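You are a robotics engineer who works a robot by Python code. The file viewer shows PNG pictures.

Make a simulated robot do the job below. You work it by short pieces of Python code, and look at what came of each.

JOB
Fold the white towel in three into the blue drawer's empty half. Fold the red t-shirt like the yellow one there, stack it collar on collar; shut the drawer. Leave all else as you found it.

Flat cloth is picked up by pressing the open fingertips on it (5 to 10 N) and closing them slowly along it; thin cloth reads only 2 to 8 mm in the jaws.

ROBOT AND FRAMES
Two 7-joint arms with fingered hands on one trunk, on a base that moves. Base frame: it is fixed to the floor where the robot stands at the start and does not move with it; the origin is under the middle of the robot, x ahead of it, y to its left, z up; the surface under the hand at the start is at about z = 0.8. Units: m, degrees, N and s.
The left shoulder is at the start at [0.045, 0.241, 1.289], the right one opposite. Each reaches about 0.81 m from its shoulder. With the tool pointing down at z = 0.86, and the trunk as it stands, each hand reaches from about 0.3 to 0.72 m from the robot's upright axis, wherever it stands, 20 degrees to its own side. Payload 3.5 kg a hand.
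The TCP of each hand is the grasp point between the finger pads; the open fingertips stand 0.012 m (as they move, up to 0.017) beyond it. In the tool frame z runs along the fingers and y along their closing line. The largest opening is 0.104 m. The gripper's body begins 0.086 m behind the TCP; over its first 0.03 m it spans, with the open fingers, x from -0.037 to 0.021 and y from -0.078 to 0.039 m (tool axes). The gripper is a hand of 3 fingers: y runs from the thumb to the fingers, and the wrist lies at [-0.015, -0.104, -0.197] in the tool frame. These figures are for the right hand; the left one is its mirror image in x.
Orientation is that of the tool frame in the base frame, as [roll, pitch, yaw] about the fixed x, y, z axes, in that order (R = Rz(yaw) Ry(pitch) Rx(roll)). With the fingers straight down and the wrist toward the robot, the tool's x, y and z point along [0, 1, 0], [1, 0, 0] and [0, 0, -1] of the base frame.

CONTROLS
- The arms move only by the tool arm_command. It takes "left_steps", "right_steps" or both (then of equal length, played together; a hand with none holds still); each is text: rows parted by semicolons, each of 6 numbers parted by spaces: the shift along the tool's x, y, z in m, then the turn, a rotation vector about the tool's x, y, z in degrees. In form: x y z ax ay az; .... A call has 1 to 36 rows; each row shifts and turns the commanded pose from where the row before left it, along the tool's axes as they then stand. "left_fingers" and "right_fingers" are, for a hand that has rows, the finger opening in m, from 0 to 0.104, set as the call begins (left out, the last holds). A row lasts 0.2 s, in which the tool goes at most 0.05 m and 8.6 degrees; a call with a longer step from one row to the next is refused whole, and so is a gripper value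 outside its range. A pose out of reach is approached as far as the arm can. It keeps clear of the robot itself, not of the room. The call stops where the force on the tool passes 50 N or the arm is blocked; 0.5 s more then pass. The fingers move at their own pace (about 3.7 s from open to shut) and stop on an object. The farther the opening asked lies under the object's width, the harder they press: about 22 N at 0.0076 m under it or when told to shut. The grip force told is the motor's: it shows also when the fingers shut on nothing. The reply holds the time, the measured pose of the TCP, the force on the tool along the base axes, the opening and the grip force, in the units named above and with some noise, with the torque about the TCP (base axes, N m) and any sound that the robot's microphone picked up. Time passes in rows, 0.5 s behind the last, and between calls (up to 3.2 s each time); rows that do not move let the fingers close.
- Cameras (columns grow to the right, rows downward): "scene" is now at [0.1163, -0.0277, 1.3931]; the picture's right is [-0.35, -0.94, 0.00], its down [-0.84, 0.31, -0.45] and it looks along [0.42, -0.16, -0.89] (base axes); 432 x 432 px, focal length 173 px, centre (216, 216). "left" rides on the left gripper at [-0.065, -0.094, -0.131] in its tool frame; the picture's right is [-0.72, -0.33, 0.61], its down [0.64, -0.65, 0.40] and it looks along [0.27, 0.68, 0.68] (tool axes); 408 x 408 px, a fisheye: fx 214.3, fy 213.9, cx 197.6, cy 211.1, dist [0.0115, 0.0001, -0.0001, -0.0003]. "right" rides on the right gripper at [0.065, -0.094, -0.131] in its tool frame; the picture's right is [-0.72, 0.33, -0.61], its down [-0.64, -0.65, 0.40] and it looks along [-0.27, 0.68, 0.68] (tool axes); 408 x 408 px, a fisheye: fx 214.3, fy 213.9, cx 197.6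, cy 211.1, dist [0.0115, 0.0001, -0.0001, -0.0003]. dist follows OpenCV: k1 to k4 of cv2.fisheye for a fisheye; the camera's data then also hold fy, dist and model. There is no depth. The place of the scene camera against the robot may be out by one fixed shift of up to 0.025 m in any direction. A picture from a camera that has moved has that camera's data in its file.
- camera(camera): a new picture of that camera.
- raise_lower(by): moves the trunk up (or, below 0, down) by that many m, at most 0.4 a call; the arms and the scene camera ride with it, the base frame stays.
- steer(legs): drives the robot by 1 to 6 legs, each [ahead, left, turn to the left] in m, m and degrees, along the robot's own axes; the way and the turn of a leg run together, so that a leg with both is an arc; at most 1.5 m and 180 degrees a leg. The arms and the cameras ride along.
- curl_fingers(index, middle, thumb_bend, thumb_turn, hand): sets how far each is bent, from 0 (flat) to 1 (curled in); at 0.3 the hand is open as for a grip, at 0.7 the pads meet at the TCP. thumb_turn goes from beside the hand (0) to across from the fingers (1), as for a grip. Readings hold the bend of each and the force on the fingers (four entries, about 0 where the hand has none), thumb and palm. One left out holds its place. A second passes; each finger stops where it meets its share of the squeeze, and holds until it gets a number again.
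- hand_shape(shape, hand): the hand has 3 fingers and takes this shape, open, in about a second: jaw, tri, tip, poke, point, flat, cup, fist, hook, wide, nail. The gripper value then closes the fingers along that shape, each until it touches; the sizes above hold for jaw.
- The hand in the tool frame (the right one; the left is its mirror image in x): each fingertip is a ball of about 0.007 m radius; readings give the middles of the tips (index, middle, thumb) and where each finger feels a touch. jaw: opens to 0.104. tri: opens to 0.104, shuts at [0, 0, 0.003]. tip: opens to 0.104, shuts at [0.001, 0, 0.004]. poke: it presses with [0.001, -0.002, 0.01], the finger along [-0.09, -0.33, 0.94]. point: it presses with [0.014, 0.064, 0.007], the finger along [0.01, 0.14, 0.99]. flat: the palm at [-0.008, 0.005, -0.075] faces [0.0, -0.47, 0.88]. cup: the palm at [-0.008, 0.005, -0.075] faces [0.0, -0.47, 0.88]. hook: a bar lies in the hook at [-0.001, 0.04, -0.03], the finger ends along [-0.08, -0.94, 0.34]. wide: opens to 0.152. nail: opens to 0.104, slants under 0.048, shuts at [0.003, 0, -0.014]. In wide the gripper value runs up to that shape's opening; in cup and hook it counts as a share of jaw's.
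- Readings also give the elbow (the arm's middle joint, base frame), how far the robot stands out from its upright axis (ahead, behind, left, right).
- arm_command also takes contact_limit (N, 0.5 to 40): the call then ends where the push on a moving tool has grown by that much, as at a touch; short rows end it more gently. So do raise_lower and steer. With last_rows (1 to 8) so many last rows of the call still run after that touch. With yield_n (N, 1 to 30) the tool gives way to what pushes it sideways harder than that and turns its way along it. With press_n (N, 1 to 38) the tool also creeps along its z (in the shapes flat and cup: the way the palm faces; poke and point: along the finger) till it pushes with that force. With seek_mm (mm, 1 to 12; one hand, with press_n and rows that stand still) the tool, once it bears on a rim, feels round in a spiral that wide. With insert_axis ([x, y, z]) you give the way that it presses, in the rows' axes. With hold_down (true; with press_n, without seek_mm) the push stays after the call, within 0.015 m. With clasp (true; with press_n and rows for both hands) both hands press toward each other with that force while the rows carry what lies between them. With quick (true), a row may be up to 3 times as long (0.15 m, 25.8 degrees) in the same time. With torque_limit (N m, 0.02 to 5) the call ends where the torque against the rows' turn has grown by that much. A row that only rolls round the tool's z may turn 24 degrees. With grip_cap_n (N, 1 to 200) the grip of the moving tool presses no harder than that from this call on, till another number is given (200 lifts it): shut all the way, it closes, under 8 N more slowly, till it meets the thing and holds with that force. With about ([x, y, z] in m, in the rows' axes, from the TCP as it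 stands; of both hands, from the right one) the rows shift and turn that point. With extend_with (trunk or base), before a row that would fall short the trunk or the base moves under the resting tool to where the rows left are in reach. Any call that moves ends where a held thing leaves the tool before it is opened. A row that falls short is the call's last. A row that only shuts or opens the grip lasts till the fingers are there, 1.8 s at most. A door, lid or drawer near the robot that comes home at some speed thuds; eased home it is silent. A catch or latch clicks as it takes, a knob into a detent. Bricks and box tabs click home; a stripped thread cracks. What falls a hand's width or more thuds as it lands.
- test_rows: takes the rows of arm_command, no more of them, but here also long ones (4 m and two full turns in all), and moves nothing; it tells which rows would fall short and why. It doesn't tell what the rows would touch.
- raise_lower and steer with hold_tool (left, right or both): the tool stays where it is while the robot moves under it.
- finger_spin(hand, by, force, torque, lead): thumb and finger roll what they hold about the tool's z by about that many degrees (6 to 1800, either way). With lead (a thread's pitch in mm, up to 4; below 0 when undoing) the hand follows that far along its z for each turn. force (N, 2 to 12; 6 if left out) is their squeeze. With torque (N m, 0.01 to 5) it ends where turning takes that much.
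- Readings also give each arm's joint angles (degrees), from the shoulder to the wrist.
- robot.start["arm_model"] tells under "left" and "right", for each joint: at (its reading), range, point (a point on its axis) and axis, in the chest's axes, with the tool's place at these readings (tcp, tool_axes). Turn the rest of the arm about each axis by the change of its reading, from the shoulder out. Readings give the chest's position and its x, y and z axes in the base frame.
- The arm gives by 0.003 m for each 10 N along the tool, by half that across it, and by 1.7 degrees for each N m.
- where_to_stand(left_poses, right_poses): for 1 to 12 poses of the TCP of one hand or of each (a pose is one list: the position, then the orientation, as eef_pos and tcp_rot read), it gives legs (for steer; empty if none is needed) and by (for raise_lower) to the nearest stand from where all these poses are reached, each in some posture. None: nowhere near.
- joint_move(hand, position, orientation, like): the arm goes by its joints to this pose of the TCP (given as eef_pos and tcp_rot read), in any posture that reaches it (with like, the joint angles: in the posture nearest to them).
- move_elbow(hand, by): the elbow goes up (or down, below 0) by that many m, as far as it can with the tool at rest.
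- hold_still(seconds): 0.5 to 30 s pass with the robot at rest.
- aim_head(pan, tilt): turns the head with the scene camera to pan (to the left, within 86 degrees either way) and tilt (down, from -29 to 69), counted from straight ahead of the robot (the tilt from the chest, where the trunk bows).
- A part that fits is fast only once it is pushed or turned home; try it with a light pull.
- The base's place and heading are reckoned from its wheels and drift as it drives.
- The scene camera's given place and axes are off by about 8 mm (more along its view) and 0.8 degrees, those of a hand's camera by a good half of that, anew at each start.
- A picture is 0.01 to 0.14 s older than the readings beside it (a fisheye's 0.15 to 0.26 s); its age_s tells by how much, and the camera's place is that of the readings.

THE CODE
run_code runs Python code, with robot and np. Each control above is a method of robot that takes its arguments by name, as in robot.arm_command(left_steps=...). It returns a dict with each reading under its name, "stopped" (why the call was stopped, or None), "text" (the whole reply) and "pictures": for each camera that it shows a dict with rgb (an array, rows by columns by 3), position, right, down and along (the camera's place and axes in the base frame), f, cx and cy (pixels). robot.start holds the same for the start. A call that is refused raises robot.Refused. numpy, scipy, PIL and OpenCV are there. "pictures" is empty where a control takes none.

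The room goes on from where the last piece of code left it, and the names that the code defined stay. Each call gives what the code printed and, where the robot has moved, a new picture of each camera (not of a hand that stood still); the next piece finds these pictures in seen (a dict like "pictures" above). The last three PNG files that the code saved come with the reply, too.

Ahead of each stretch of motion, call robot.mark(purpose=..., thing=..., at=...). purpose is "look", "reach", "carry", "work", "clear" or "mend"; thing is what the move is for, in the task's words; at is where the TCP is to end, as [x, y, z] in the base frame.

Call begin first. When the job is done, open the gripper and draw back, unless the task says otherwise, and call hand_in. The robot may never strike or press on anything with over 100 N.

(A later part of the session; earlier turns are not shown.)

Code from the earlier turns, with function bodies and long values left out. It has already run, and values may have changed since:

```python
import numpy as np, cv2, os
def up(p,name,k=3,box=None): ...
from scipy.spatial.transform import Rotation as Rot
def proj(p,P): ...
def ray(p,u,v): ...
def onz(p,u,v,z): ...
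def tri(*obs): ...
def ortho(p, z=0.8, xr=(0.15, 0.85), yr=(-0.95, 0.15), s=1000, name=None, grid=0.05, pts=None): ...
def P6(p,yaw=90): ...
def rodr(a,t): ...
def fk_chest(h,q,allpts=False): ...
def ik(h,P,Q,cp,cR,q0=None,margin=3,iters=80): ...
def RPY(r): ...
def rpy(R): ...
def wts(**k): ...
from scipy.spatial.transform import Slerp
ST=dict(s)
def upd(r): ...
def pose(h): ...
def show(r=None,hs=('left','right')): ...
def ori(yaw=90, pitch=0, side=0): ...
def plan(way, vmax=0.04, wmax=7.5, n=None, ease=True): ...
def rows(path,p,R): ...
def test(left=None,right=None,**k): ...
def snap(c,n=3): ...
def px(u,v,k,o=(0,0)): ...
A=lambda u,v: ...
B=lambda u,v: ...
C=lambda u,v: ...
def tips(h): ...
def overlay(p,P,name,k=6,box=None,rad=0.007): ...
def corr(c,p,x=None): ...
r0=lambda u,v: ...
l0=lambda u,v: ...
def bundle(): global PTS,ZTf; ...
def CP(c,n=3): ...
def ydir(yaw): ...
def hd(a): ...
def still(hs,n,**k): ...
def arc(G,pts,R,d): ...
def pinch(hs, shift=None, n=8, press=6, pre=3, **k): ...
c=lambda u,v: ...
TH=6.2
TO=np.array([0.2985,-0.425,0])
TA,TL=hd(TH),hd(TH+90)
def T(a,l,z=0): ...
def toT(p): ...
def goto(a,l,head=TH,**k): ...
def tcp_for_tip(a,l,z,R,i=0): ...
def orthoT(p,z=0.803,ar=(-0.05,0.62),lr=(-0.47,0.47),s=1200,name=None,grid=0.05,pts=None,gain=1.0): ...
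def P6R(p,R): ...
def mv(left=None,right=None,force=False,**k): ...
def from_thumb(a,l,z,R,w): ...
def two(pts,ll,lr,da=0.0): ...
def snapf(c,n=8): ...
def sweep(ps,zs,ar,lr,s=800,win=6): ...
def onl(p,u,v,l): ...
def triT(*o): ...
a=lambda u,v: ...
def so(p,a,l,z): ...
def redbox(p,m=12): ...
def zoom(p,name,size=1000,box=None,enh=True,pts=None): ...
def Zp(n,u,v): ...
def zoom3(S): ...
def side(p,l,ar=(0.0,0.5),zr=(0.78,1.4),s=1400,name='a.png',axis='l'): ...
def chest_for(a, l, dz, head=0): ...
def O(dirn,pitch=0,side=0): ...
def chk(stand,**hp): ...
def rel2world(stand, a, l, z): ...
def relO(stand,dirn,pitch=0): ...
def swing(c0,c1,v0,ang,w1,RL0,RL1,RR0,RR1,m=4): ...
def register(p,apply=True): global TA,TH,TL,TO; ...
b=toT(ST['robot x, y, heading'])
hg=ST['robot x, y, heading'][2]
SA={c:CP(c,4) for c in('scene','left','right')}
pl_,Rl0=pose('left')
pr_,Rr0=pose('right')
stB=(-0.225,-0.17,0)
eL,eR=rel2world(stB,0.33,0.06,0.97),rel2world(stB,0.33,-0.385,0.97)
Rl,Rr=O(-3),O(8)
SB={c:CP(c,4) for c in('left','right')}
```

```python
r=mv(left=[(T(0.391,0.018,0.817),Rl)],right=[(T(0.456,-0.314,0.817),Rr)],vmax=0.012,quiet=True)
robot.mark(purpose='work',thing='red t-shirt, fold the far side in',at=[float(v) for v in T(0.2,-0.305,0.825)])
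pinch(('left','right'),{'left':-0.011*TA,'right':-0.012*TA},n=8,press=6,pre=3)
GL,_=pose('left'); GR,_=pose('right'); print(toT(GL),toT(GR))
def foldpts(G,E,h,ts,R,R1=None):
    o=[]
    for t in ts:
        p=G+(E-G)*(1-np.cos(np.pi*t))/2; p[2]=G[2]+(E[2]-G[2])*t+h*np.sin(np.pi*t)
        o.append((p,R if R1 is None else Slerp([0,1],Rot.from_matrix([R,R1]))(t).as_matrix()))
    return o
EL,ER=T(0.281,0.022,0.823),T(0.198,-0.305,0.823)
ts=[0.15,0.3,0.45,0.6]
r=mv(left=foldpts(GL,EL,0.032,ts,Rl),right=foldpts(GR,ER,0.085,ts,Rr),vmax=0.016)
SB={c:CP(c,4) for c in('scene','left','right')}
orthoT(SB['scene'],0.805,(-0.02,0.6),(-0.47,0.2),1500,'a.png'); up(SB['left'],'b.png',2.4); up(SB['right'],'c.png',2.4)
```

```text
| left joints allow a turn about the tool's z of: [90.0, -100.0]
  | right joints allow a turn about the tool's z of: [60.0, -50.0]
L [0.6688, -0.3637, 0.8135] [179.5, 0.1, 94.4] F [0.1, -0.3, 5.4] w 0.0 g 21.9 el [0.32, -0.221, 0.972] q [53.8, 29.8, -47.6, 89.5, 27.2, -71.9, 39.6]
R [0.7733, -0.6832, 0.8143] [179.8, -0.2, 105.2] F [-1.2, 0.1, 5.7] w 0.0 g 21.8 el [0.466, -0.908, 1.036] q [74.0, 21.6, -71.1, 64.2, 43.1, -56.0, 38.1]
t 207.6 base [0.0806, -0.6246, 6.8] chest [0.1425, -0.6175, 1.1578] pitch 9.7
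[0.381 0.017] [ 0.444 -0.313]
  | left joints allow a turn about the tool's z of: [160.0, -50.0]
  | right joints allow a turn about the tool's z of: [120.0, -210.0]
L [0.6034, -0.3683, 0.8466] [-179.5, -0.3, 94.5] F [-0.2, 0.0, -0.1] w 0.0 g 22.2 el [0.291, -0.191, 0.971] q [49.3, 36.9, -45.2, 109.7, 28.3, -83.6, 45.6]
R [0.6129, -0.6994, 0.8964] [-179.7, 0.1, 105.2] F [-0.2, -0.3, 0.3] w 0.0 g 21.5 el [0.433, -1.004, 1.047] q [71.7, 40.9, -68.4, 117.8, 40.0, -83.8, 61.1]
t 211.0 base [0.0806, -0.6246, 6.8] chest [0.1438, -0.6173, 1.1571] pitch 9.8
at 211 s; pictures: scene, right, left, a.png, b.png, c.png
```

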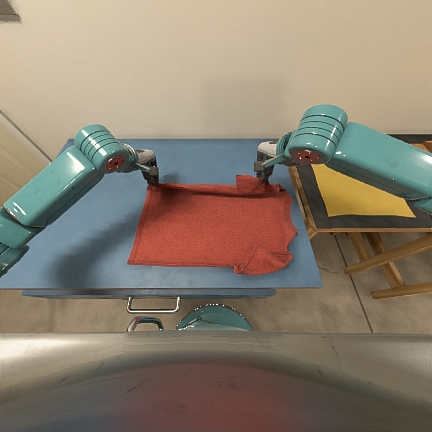

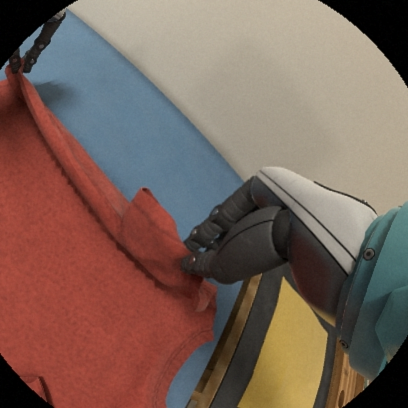

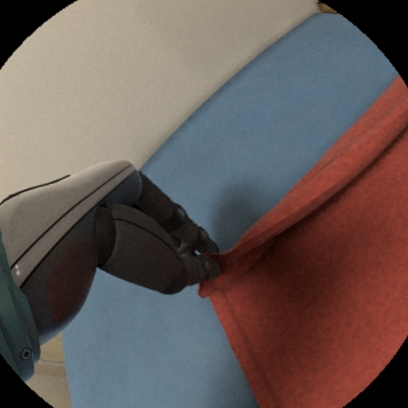

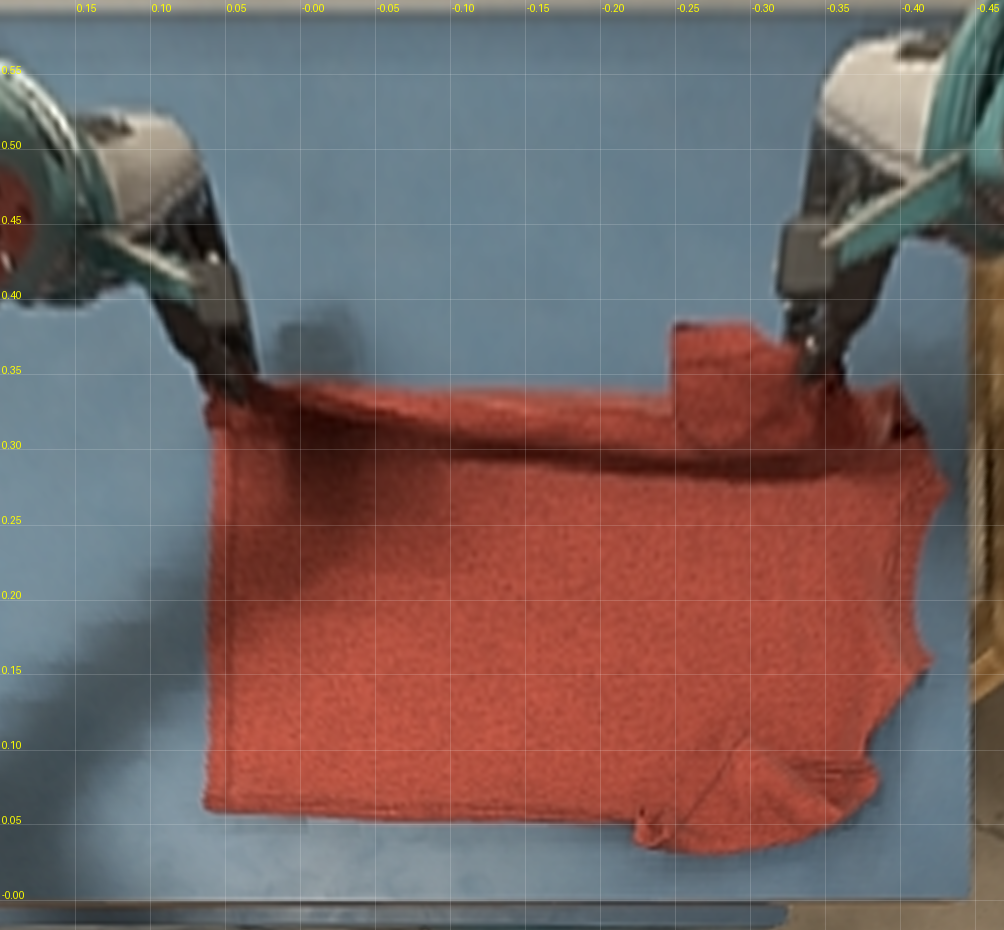

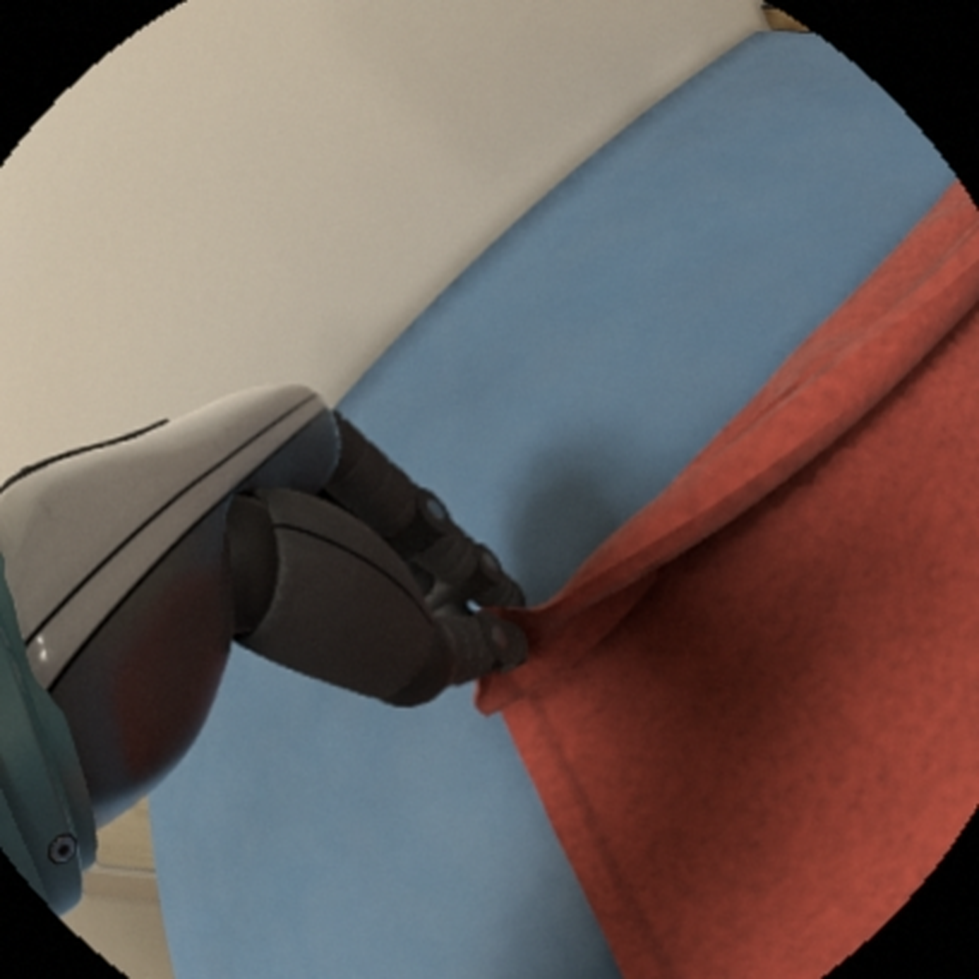

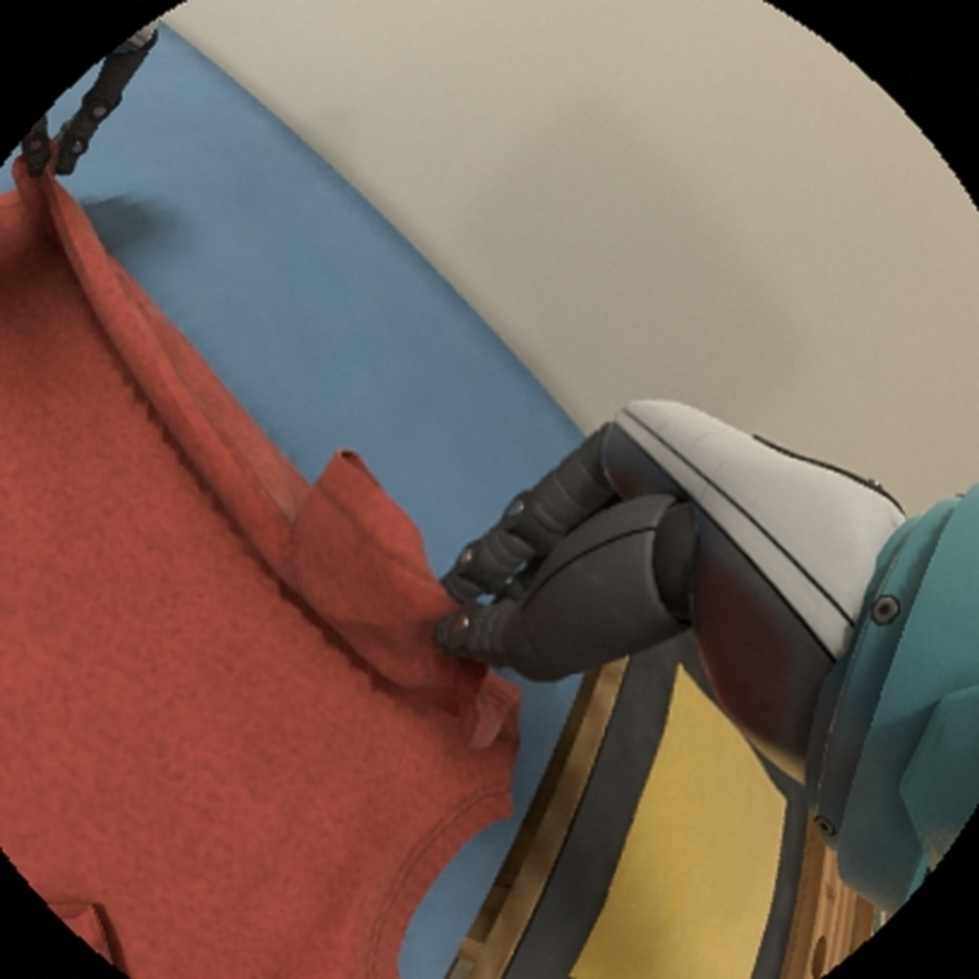

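```python
r=mv(left=[(T(0.297,0.024,0.842),Rl),(T(0.281,0.026,0.83),Rl)],right=[(T(0.235,-0.31,0.872),Rr),(T(0.193,-0.309,0.835),Rr)],vmax=0.014)
SB={c:CP(c,4) for c in('scene','left','right')}
orthoT(SB['scene'],0.81,(-0.02,0.45),(-0.47,0.15),1700,'a.png'); up(SB['left'],'b.png',2.4); up(SB['right'],'c.png',2.4)
```

```text
| left joints allow a turn about the tool's z of: [210.0, -50.0]
  | right joints allow a turn about the tool's z of: [90.0, -240.0]
L [0.5691, -0.3678, 0.8302] [179.9, 0.1, 93.9] F [0.2, 0.2, 0.1] w 0.0 g 22.4 el [0.261, -0.177, 0.963] q [43.1, 41.0, -44.9, 117.0, 26.0, -82.2, 48.6]
R [0.5236, -0.7115, 0.8352] [-179.7, 0.1, 105.2] F [0.4, -0.2, 0.7] w 0.0 g 22.0 el [0.3951, -1.03, 1.014] q [60.2, 46.4, -75.3, 133.3, 25.3, -85.7, 72.4]
t 213.4 base [0.0806, -0.6246, 6.8] chest [0.1437, -0.6173, 1.1569] pitch 9.8
at 213 s; pictures: scene, right, left, a.png, b.png, c.png
```

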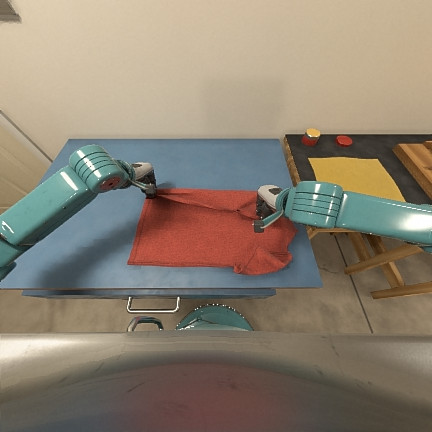

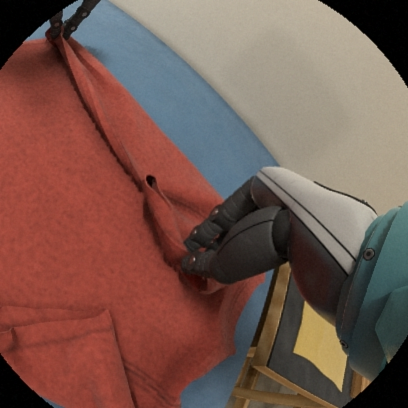

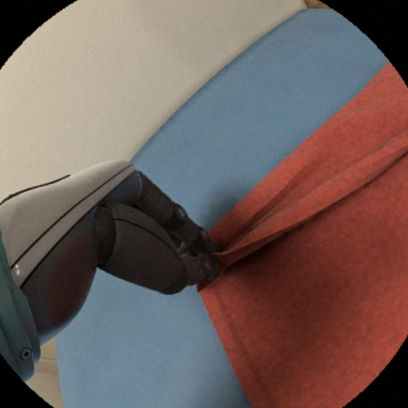

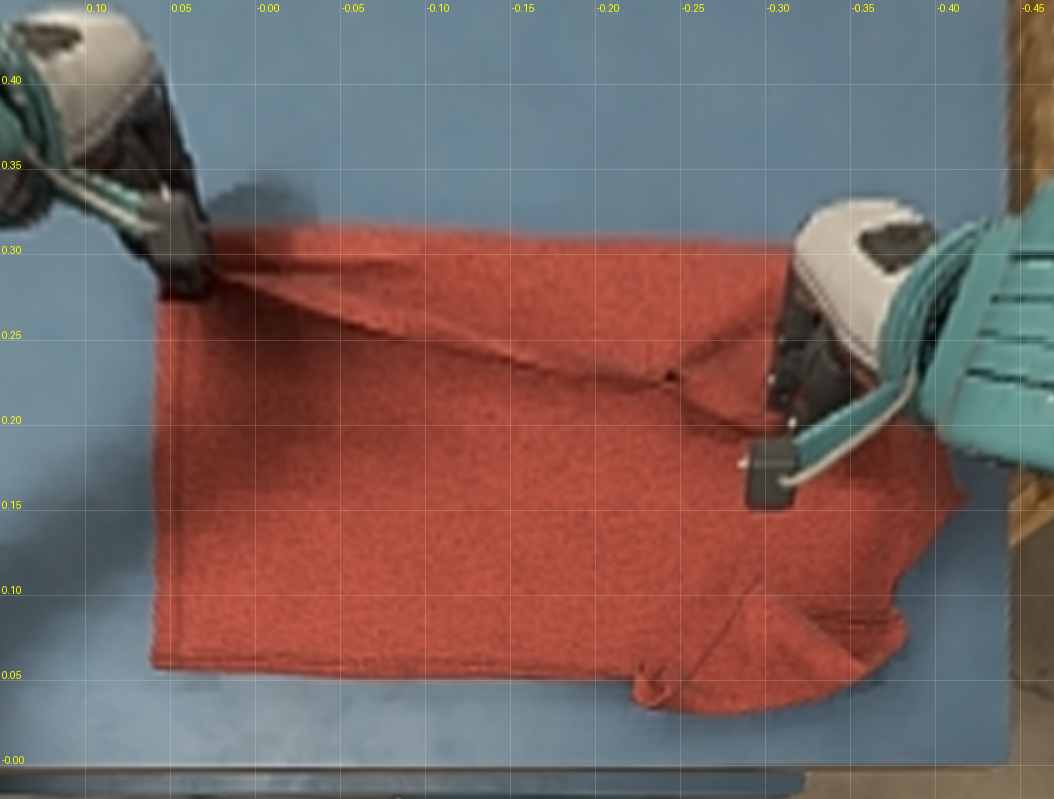

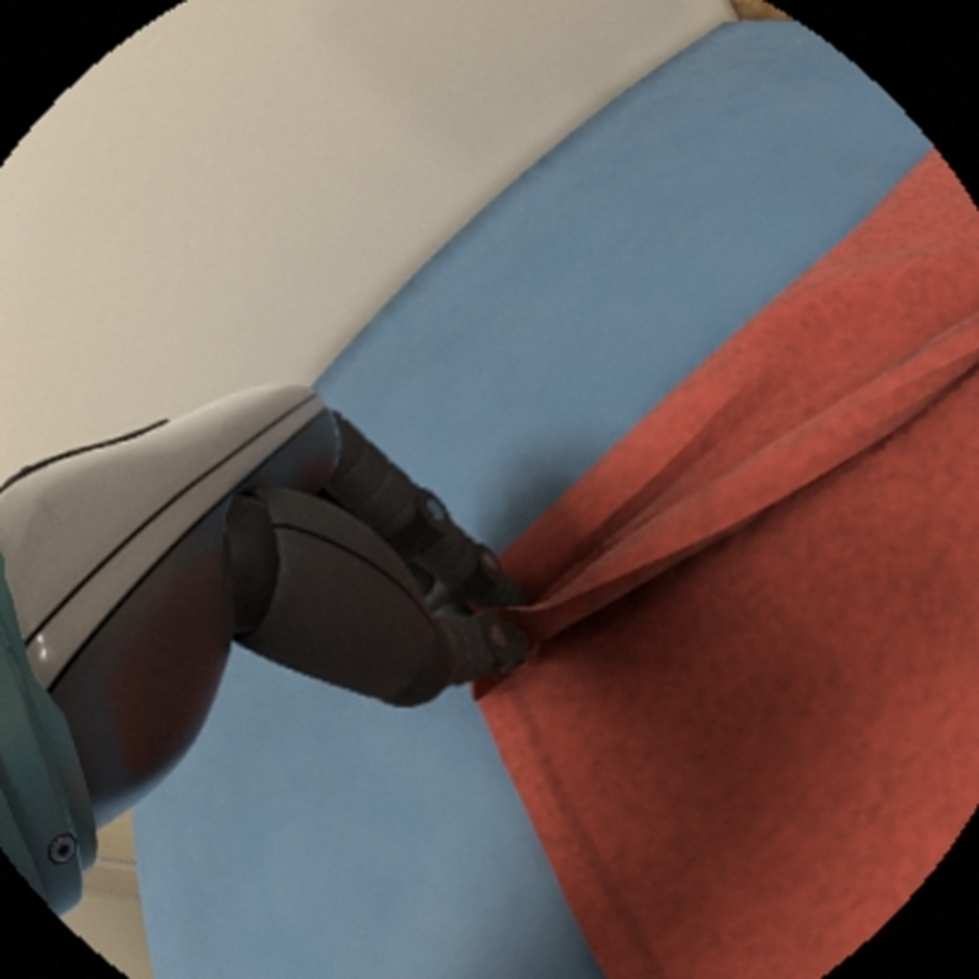

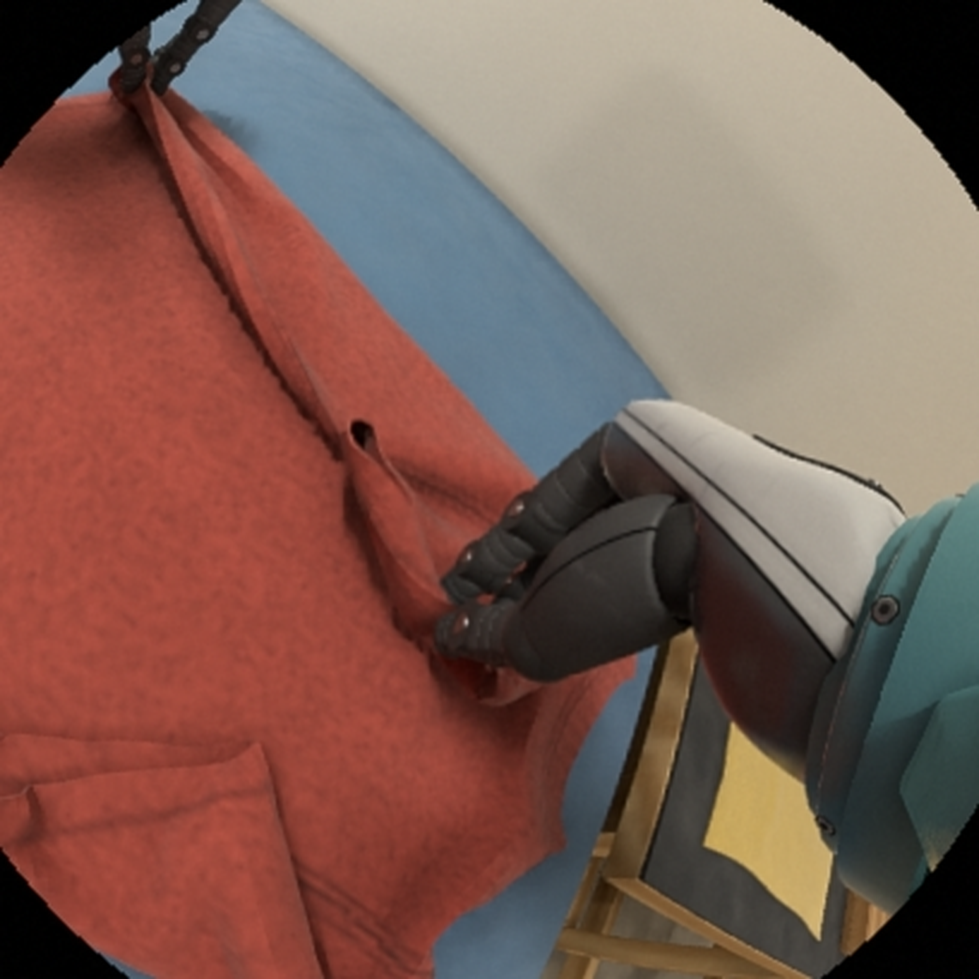

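```python
r=mv(left=[(T(0.292,0.024,0.821),Rl)],right=[(T(0.207,-0.308,0.822),Rr)],vmax=0.008)
SB={c:CP(c,4) for c in('scene','left','right')}
orthoT(SB['scene'],0.81,(-0.02,0.45),(-0.47,0.15),1700,'a.png'); up(SB['left'],'b.png',2.4); up(SB['right'],'c.png',2.4)
```

```text
| left joints allow a turn about the tool's z of: [200.0, -50.0]
  | right joints allow a turn about the tool's z of: [40.0, -240.0]
L [0.5796, -0.368, 0.8206] [180.0, 0.1, 94.0] F [-1.2, -0.1, 0.9] w 0.0 g 22.1 el [0.265, -0.183, 0.961] q [43.3, 39.6, -45.5, 113.5, 25.3, -80.1, 47.6]
R [0.5367, -0.7079, 0.8223] [179.8, 0.1, 105.2] F [-0.5, -0.1, 1.4] w 0.0 g 22.1 el [0.397, -1.026, 1.013] q [60.6, 45.5, -77.1, 129.4, 23.8, -82.3, 72.2]
t 214.9 base [0.0806, -0.6246, 6.8] chest [0.1434, -0.6174, 1.1577] pitch 9.7
at 215 s; pictures: scene, right, left, a.png, b.png, c.png
```

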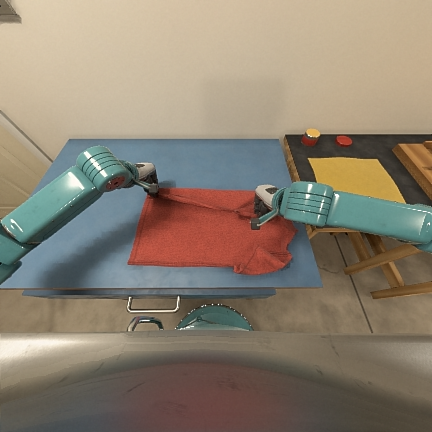

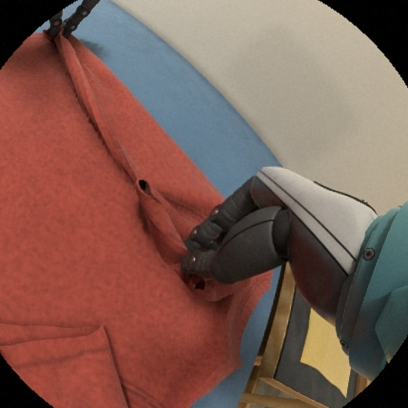

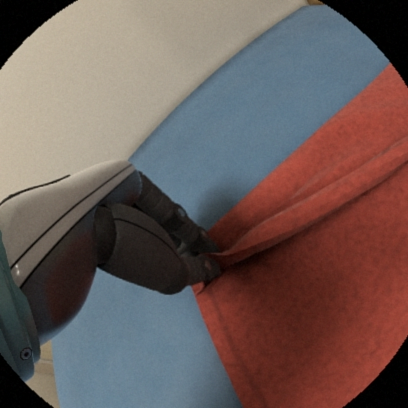

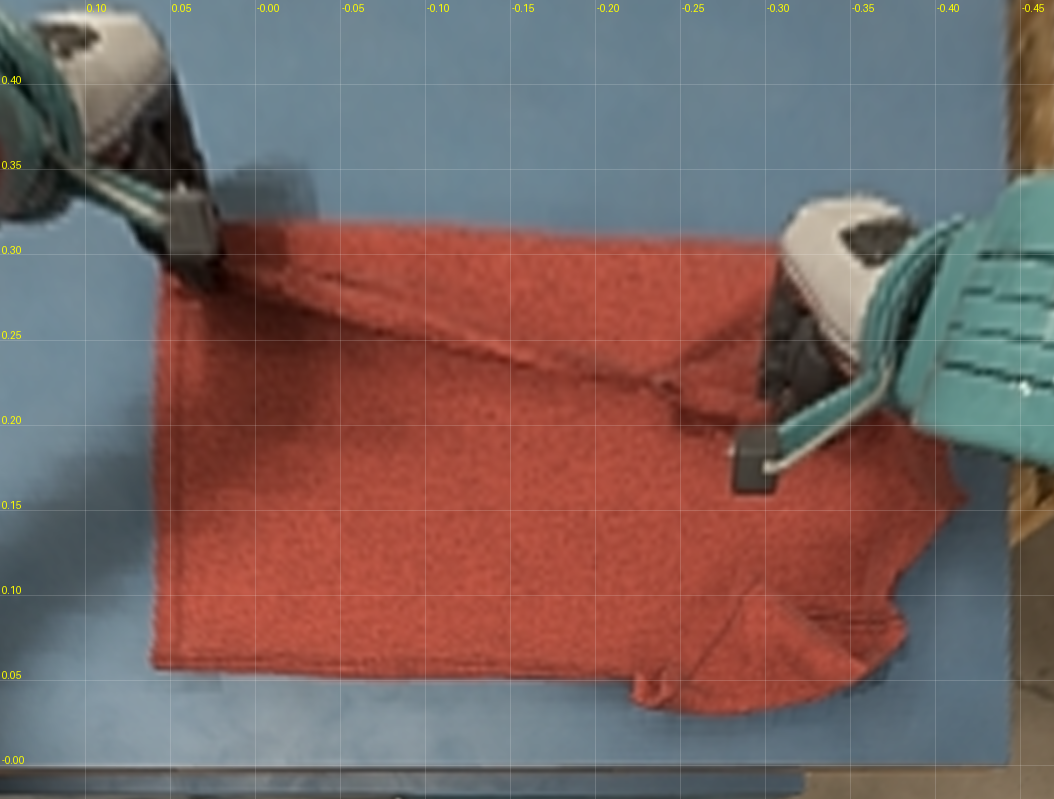

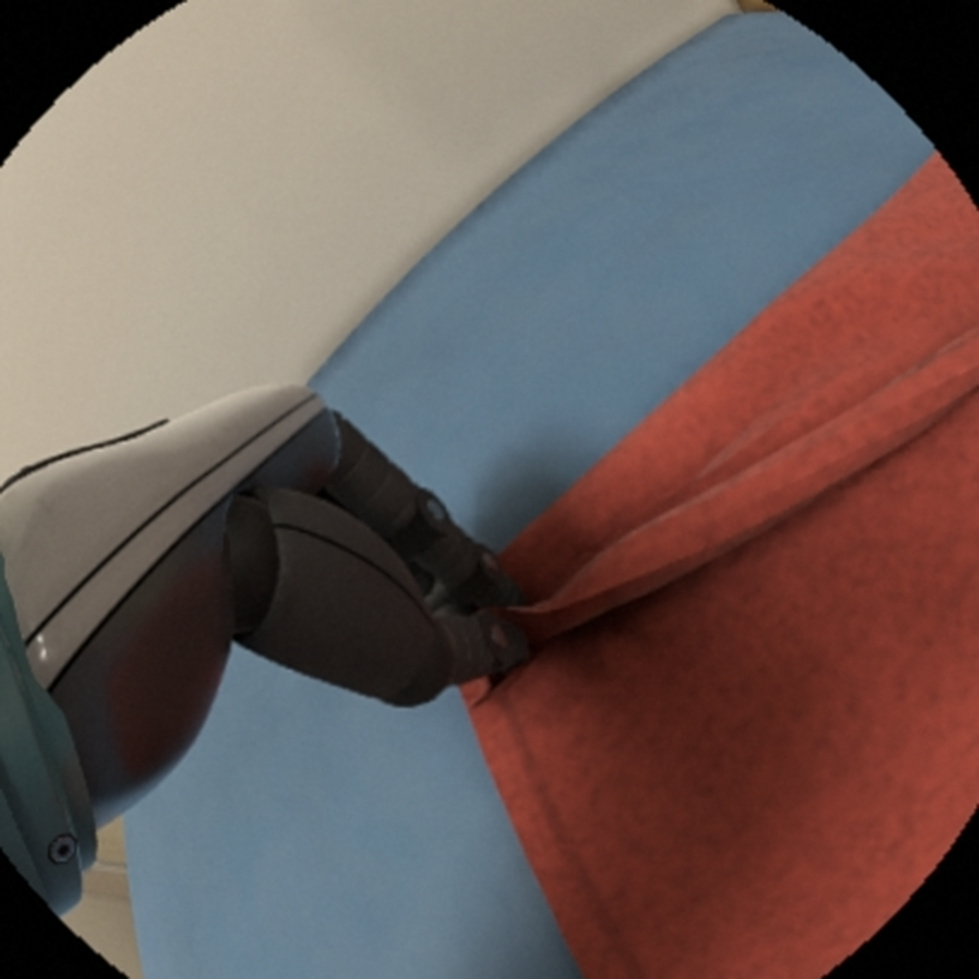

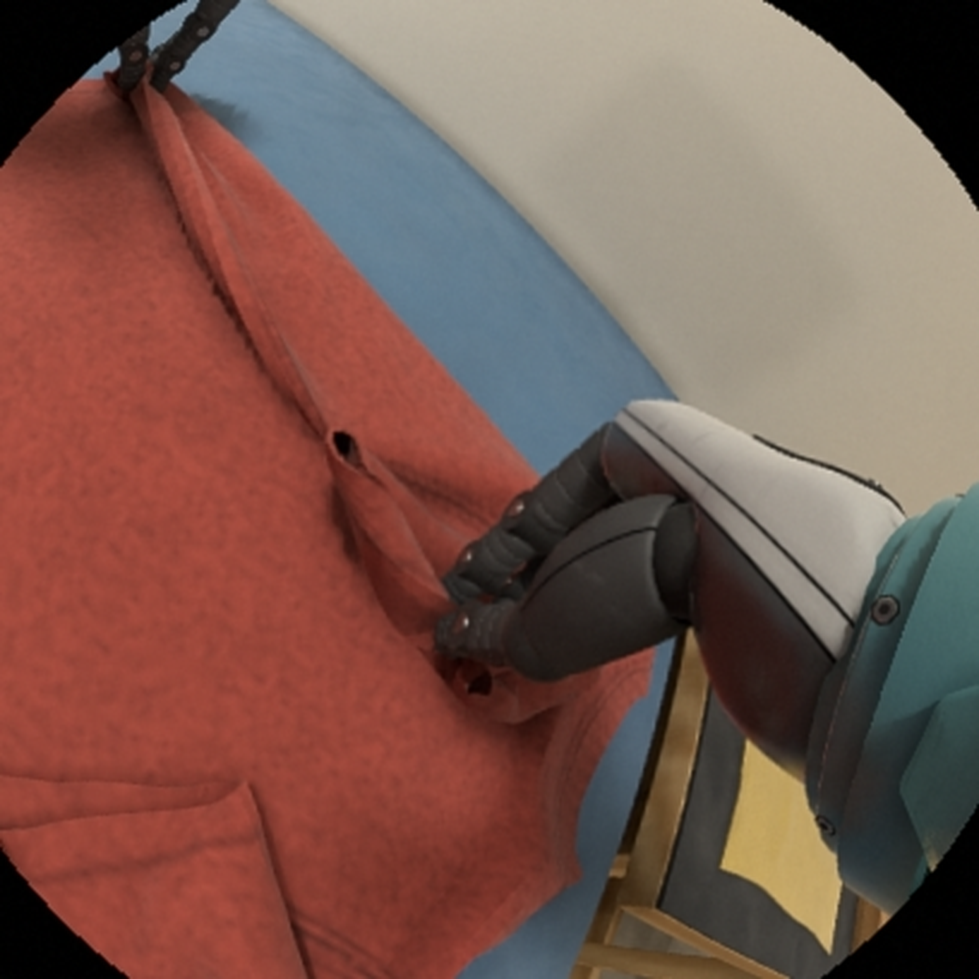

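```python
robot.mark(purpose='clear',thing='red t-shirt',at=[float(v) for v in T(0.12,-0.31,0.9)])
r=mv(left=[(T(0.275,0.024,0.824),Rl)],right=[(T(0.188,-0.308,0.825),Rr)],lf=0.032,rf=0.034,n=6,ease=False,quiet=True)
r=mv(left=[(T(0.235,0.024,0.826),Rl),(T(0.21,0.03,0.86),Rl),(T(0.2,0.05,0.93),O(-8))],right=[(T(0.148,-0.306,0.828),Rr),(T(0.135,-0.31,0.86),Rr),(T(0.2,-0.36,0.93),O(12))],vmax=0.016)
SB={c:CP(c,6) for c in('scene','left','right')}
orthoT(SB['scene'],0.81,(-0.02,0.45),(-0.47,0.15),1800,'a.png'); up(SB['left'],'b.png',2.4); up(SB['right'],'c.png',2.4)
```

```text
Traceback (most recent call last):
  File "code75", line 4, in <module>
    r=mv(left=[(T(0.235,0.024,0.826),Rl),(T(0.21,0.03,0.86),Rl),(T(0.2,0.05,0.93),O(-8))],right=[(T(0.148,-0.306,0.828),Rr),(T(0.135,-0.31,0.86),Rr),(T(0.2,-0.36,0.93),O(12))],vmax=0.016)
  File "code34", line 8, in mv
    if 'every row is in reach' not in t['text']: raise RuntimeError('not moved: '+t['text'][:500])
                                                 ^^^^^^^^^^^^^^^^^^^^^^^^^^^^^^^^^^^^^^^^^^^^^^^^^
RuntimeError: not moved: right hand would fall short: row 5, 6, 7, 8 (row 5: joint 4 at its end (1 is at the shoulder); short by 0.006 m and 0.0 degrees; another posture of the arm reaches the last pose; with extend_with the robot looks for a place from which the rows are in reach)
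left fingertips at the last pose, as now bent (base frame): [[0.508, -0.361, 0.927], [0.508, -0.344, 0.927], [0.461, -0.354, 0.928]]
right fingertips at the last pose, as now bent (base frame): [[0.557, -0.748, 0.926], [0.563, -0.764, 0.926],
at 216 s; pictures: scene, right, left
```

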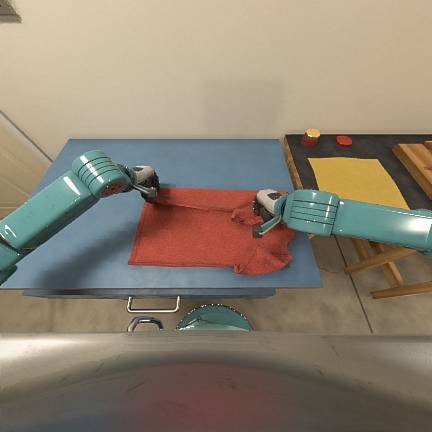

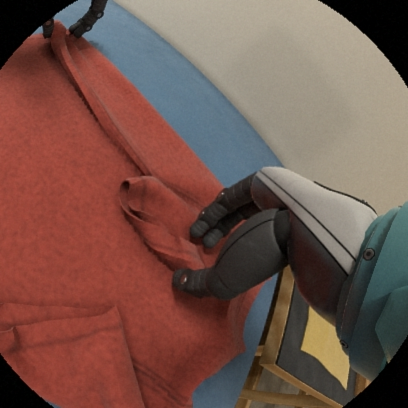

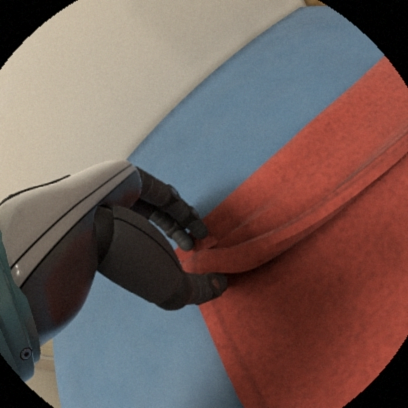

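```python
show()
print(toT(ST['robot x, y, heading']), TH, TO)
S=CP('scene',4); Lc=CP('left',3); Rc=CP('right',3)
orthoT(S,0.805,(-0.1,0.62),(-0.5,0.3),1300,'o.png')
up(Lc,'l.png',2.4); up(Rc,'r.png',2.4)
```

```text
L [0.5636, -0.3705, 0.8239] [179.9, 0.1, 94.5] F [-0.1, -0.2, 0.0] w 0.0334 g 0.2 el [0.257, -0.179, 0.96] q [41.7, 40.8, -45.2, 117.6, 24.4, -82.2, 49.7]
R [0.5183, -0.7111, 0.8252] [179.8, 0.2, 105.2] F [0.9, 0.2, 0.6] w 0.034 g 0.1 el [0.392, -1.031, 1.011] q [59.3, 46.5, -77.4, 133.4, 22.4, -84.8, 73.8]
t 216.4 base [0.0806, -0.6246, 6.8] chest [0.1435, -0.6173, 1.1577] pitch 9.7
[-0.235 -0.168] 7.188664363926368 [ 0.29322833 -0.42870719  0.        ]
at 216 s; pictures: o.png, l.png, r.png
```

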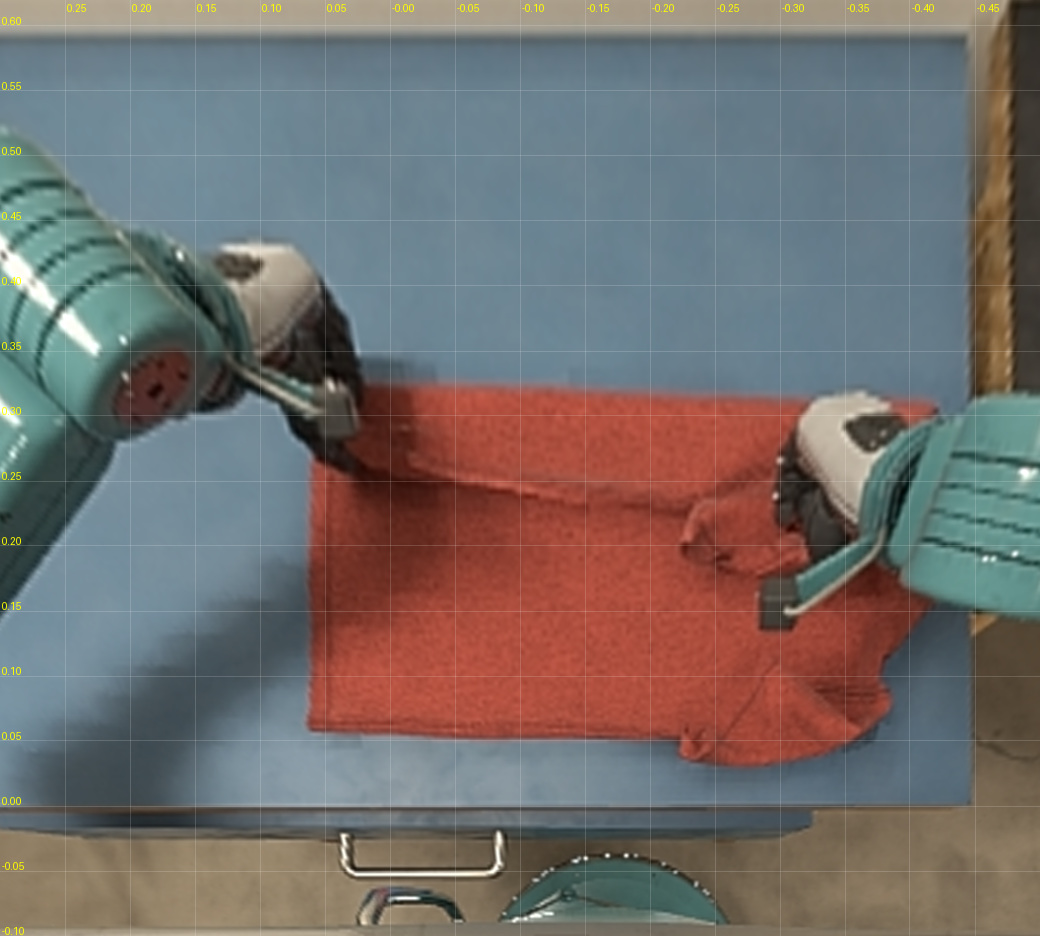

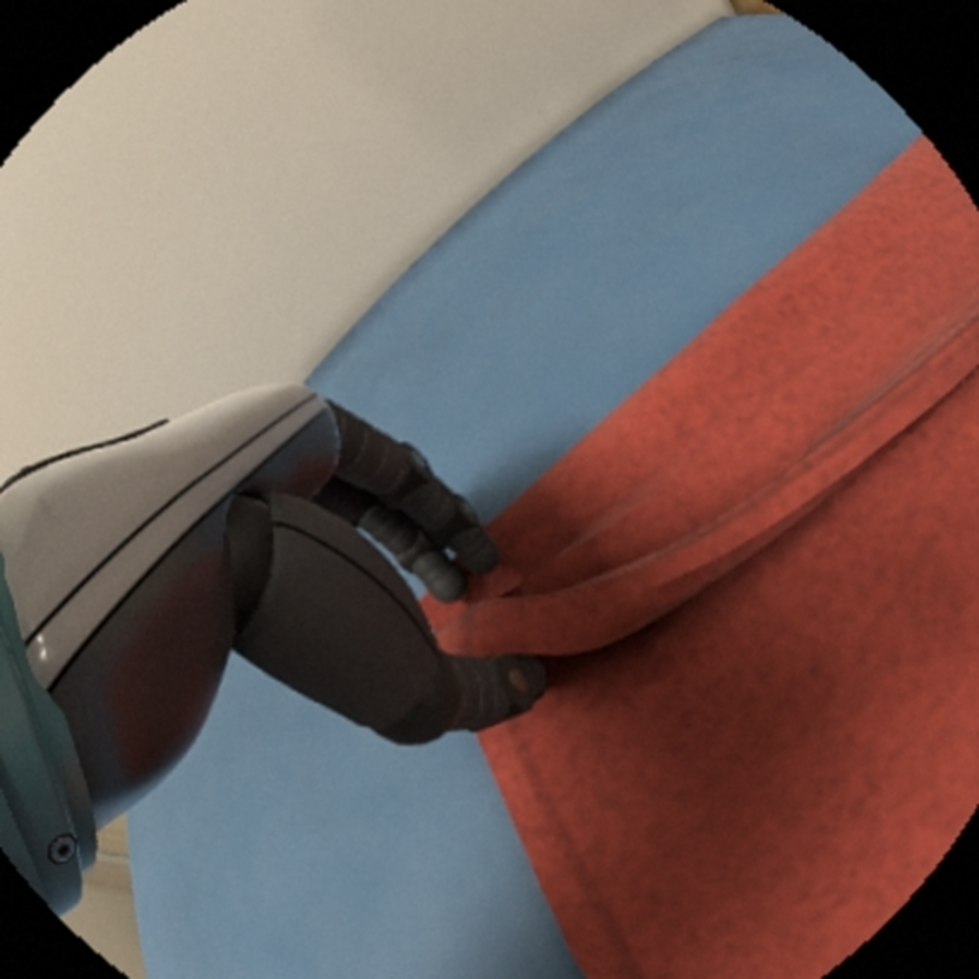

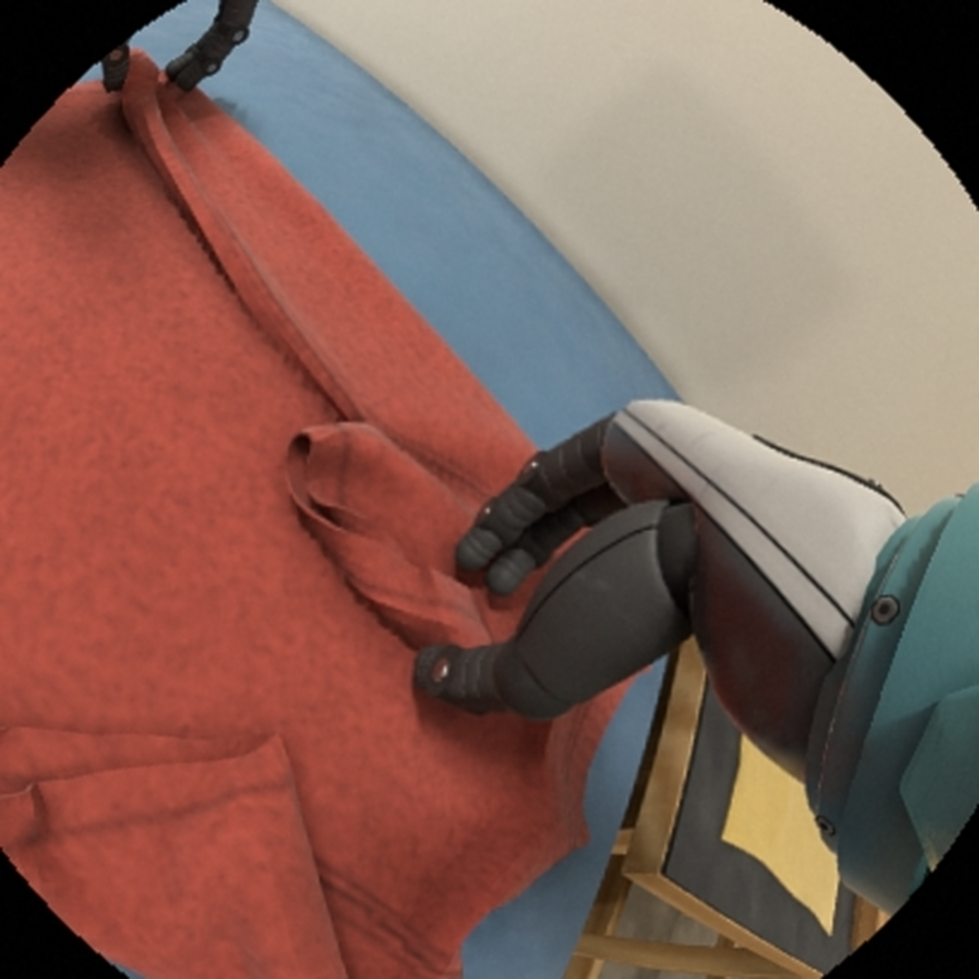

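```python
for st in [(-0.35,-0.15,-0.133,0),(-0.38,-0.15,-0.133,0)]:
    chk(st,left=(T(0.275,0.024,0.824),O(-3)),right=(T(0.188,-0.308,0.825),O(8)))
    chk(st,left=(T(0.07,0.03,0.89),O(0)),right=(T(0.09,-0.30,0.89),O(8)))
    chk(st,left=(T(0.07,0.03,0.814),O(0)),right=(T(0.04,-0.30,0.814),O(8)))
    chk(st,left=(T(0.2,0.03,0.83),O(0)),right=(T(0.29,-0.30,0.83),O(8)))
```

```text
(-0.35, -0.15, -0.133, 0) l ok  q[49, 18, -32, 86, 18, -78, 27] elz 0.94 | r ok  q[38, 24, -33, 109, 18, -86, 30] elz 0.92
(-0.35, -0.15, -0.133, 0) l ok  q[29, 28, -28, 141, 16, -111, 42] elz 0.91 | r ok  q[34, 25, -31, 136, 19, -107, 37] elz 0.91
(-0.35, -0.15, -0.133, 0) l ok  q[18, 31, -32, 134, 8, -94, 43] elz 0.89 | r ok  q[17, 31, -36, 139, 7, -93, 40] elz 0.89
(-0.35, -0.15, -0.133, 0) l ok  q[38, 23, -31, 108, 15, -88, 35] elz 0.92 | r ok  q[53, 15, -34, 81, 21, -76, 22] elz 0.95
(-0.38, -0.15, -0.133, 0) l ok  q[54, 15, -32, 77, 19, -74, 24] elz 0.96 | r ok  q[42, 22, -33, 102, 19, -83, 28] elz 0.92
(-0.38, -0.15, -0.133, 0) l ok  q[33, 27, -28, 135, 17, -108, 40] elz 0.91 | r ok  q[37, 24, -31, 129, 20, -104, 35] elz 0.92
(-0.38, -0.15, -0.133, 0) l ok  q[23, 29, -31, 129, 10, -92, 41] elz 0.90 | r ok  q[21, 29, -35, 133, 10, -92, 39] elz 0.89
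(-0.38, -0.15, -0.133, 0) l ok  q[43, 21, -31, 100, 16, -85, 33] elz 0.93 | r ok  q[58, 13, -34, 70, 22, -71, 20] elz 0.97
at 216 s; pictures: none, as the robot has not moved
```

```python
robot.mark(purpose='work',thing='red t-shirt',at=[float(x) for x in T(0.215,0.024,0.823)])
goto(-0.365,-0.16,TH,hold_tool='both')
print(toT(pose('left')[0]),toT(pose('right')[0]))
mv(left=[(T(0.245,0.024,0.823),O(-3)),(T(0.215,0.024,0.824),O(-3)),(T(0.175,0.026,0.855),O(-2)),(T(0.11,0.03,0.875),O(0))],
   right=[(T(0.165,-0.308,0.824),O(8)),(T(0.145,-0.308,0.828),O(8)),(T(0.12,-0.306,0.86),O(8)),(T(0.09,-0.30,0.875),O(8))],vmax=0.016)
S=CP('scene',4); Lc=CP('left',3); Rc=CP('right',3)
register(S)
orthoT(S,0.805,(-0.1,0.62),(-0.5,0.3),1300,'o.png')
up(Lc,'l.png',2.4); up(Rc,'r.png',2.4)
```

```text
L [0.5665, -0.37, 0.8244] [-179.9, -0.3, 94.3] F [-0.7, -0.4, -0.1] w 0.0334 g 0.1 el [0.212, -0.243, 0.982] q [58.0, 26.0, -47.3, 82.3, 28.4, -71.7, 35.8]
R [0.5215, -0.71, 0.8255] [179.9, 0.2, 105.1] F [-0.4, -0.3, 0.4] w 0.034 g 0.1 el [0.301, -1.003, 1.026] q [67.0, 39.4, -73.0, 105.7, 33.6, -71.0, 58.9]
t 219.8 base [-0.0421, -0.6311, 7.3] chest [0.0167, -0.6243, 1.1576] pitch 9.7
base in table frame [-0.358 -0.159]
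[0.278 0.024] [ 0.191 -0.308]
  | left joints allow a turn about the tool's z of: [230.0, -30.0]
  | right joints allow a turn about the tool's z of: [90.0, -240.0]
L [0.3985, -0.3856, 0.8748] [179.8, -0.3, 96.9] F [0.4, 0.0, -0.1] w 0.0334 g 0.0 el [0.132, -0.18, 0.968] q [43.7, 41.8, -43.3, 130.0, 26.5, -95.6, 55.1]
R [0.4201, -0.7151, 0.8745] [179.9, 0.1, 105.1] F [0.3, 0.0, 0.4] w 0.034 g 0.0 el [0.286, -1.031, 1.035] q [66.2, 45.8, -72.0, 132.1, 33.0, -87.9, 70.4]
t 222.7 base [-0.0422, -0.6311, 7.3] chest [0.0167, -0.6245, 1.1576] pitch 9.8
table shift [ 0.0024 -0.0003] turn 0.03 n [46, 27] mad 0.0006
at 223 s; pictures: scene, right, left, o.png, l.png, r.png
```

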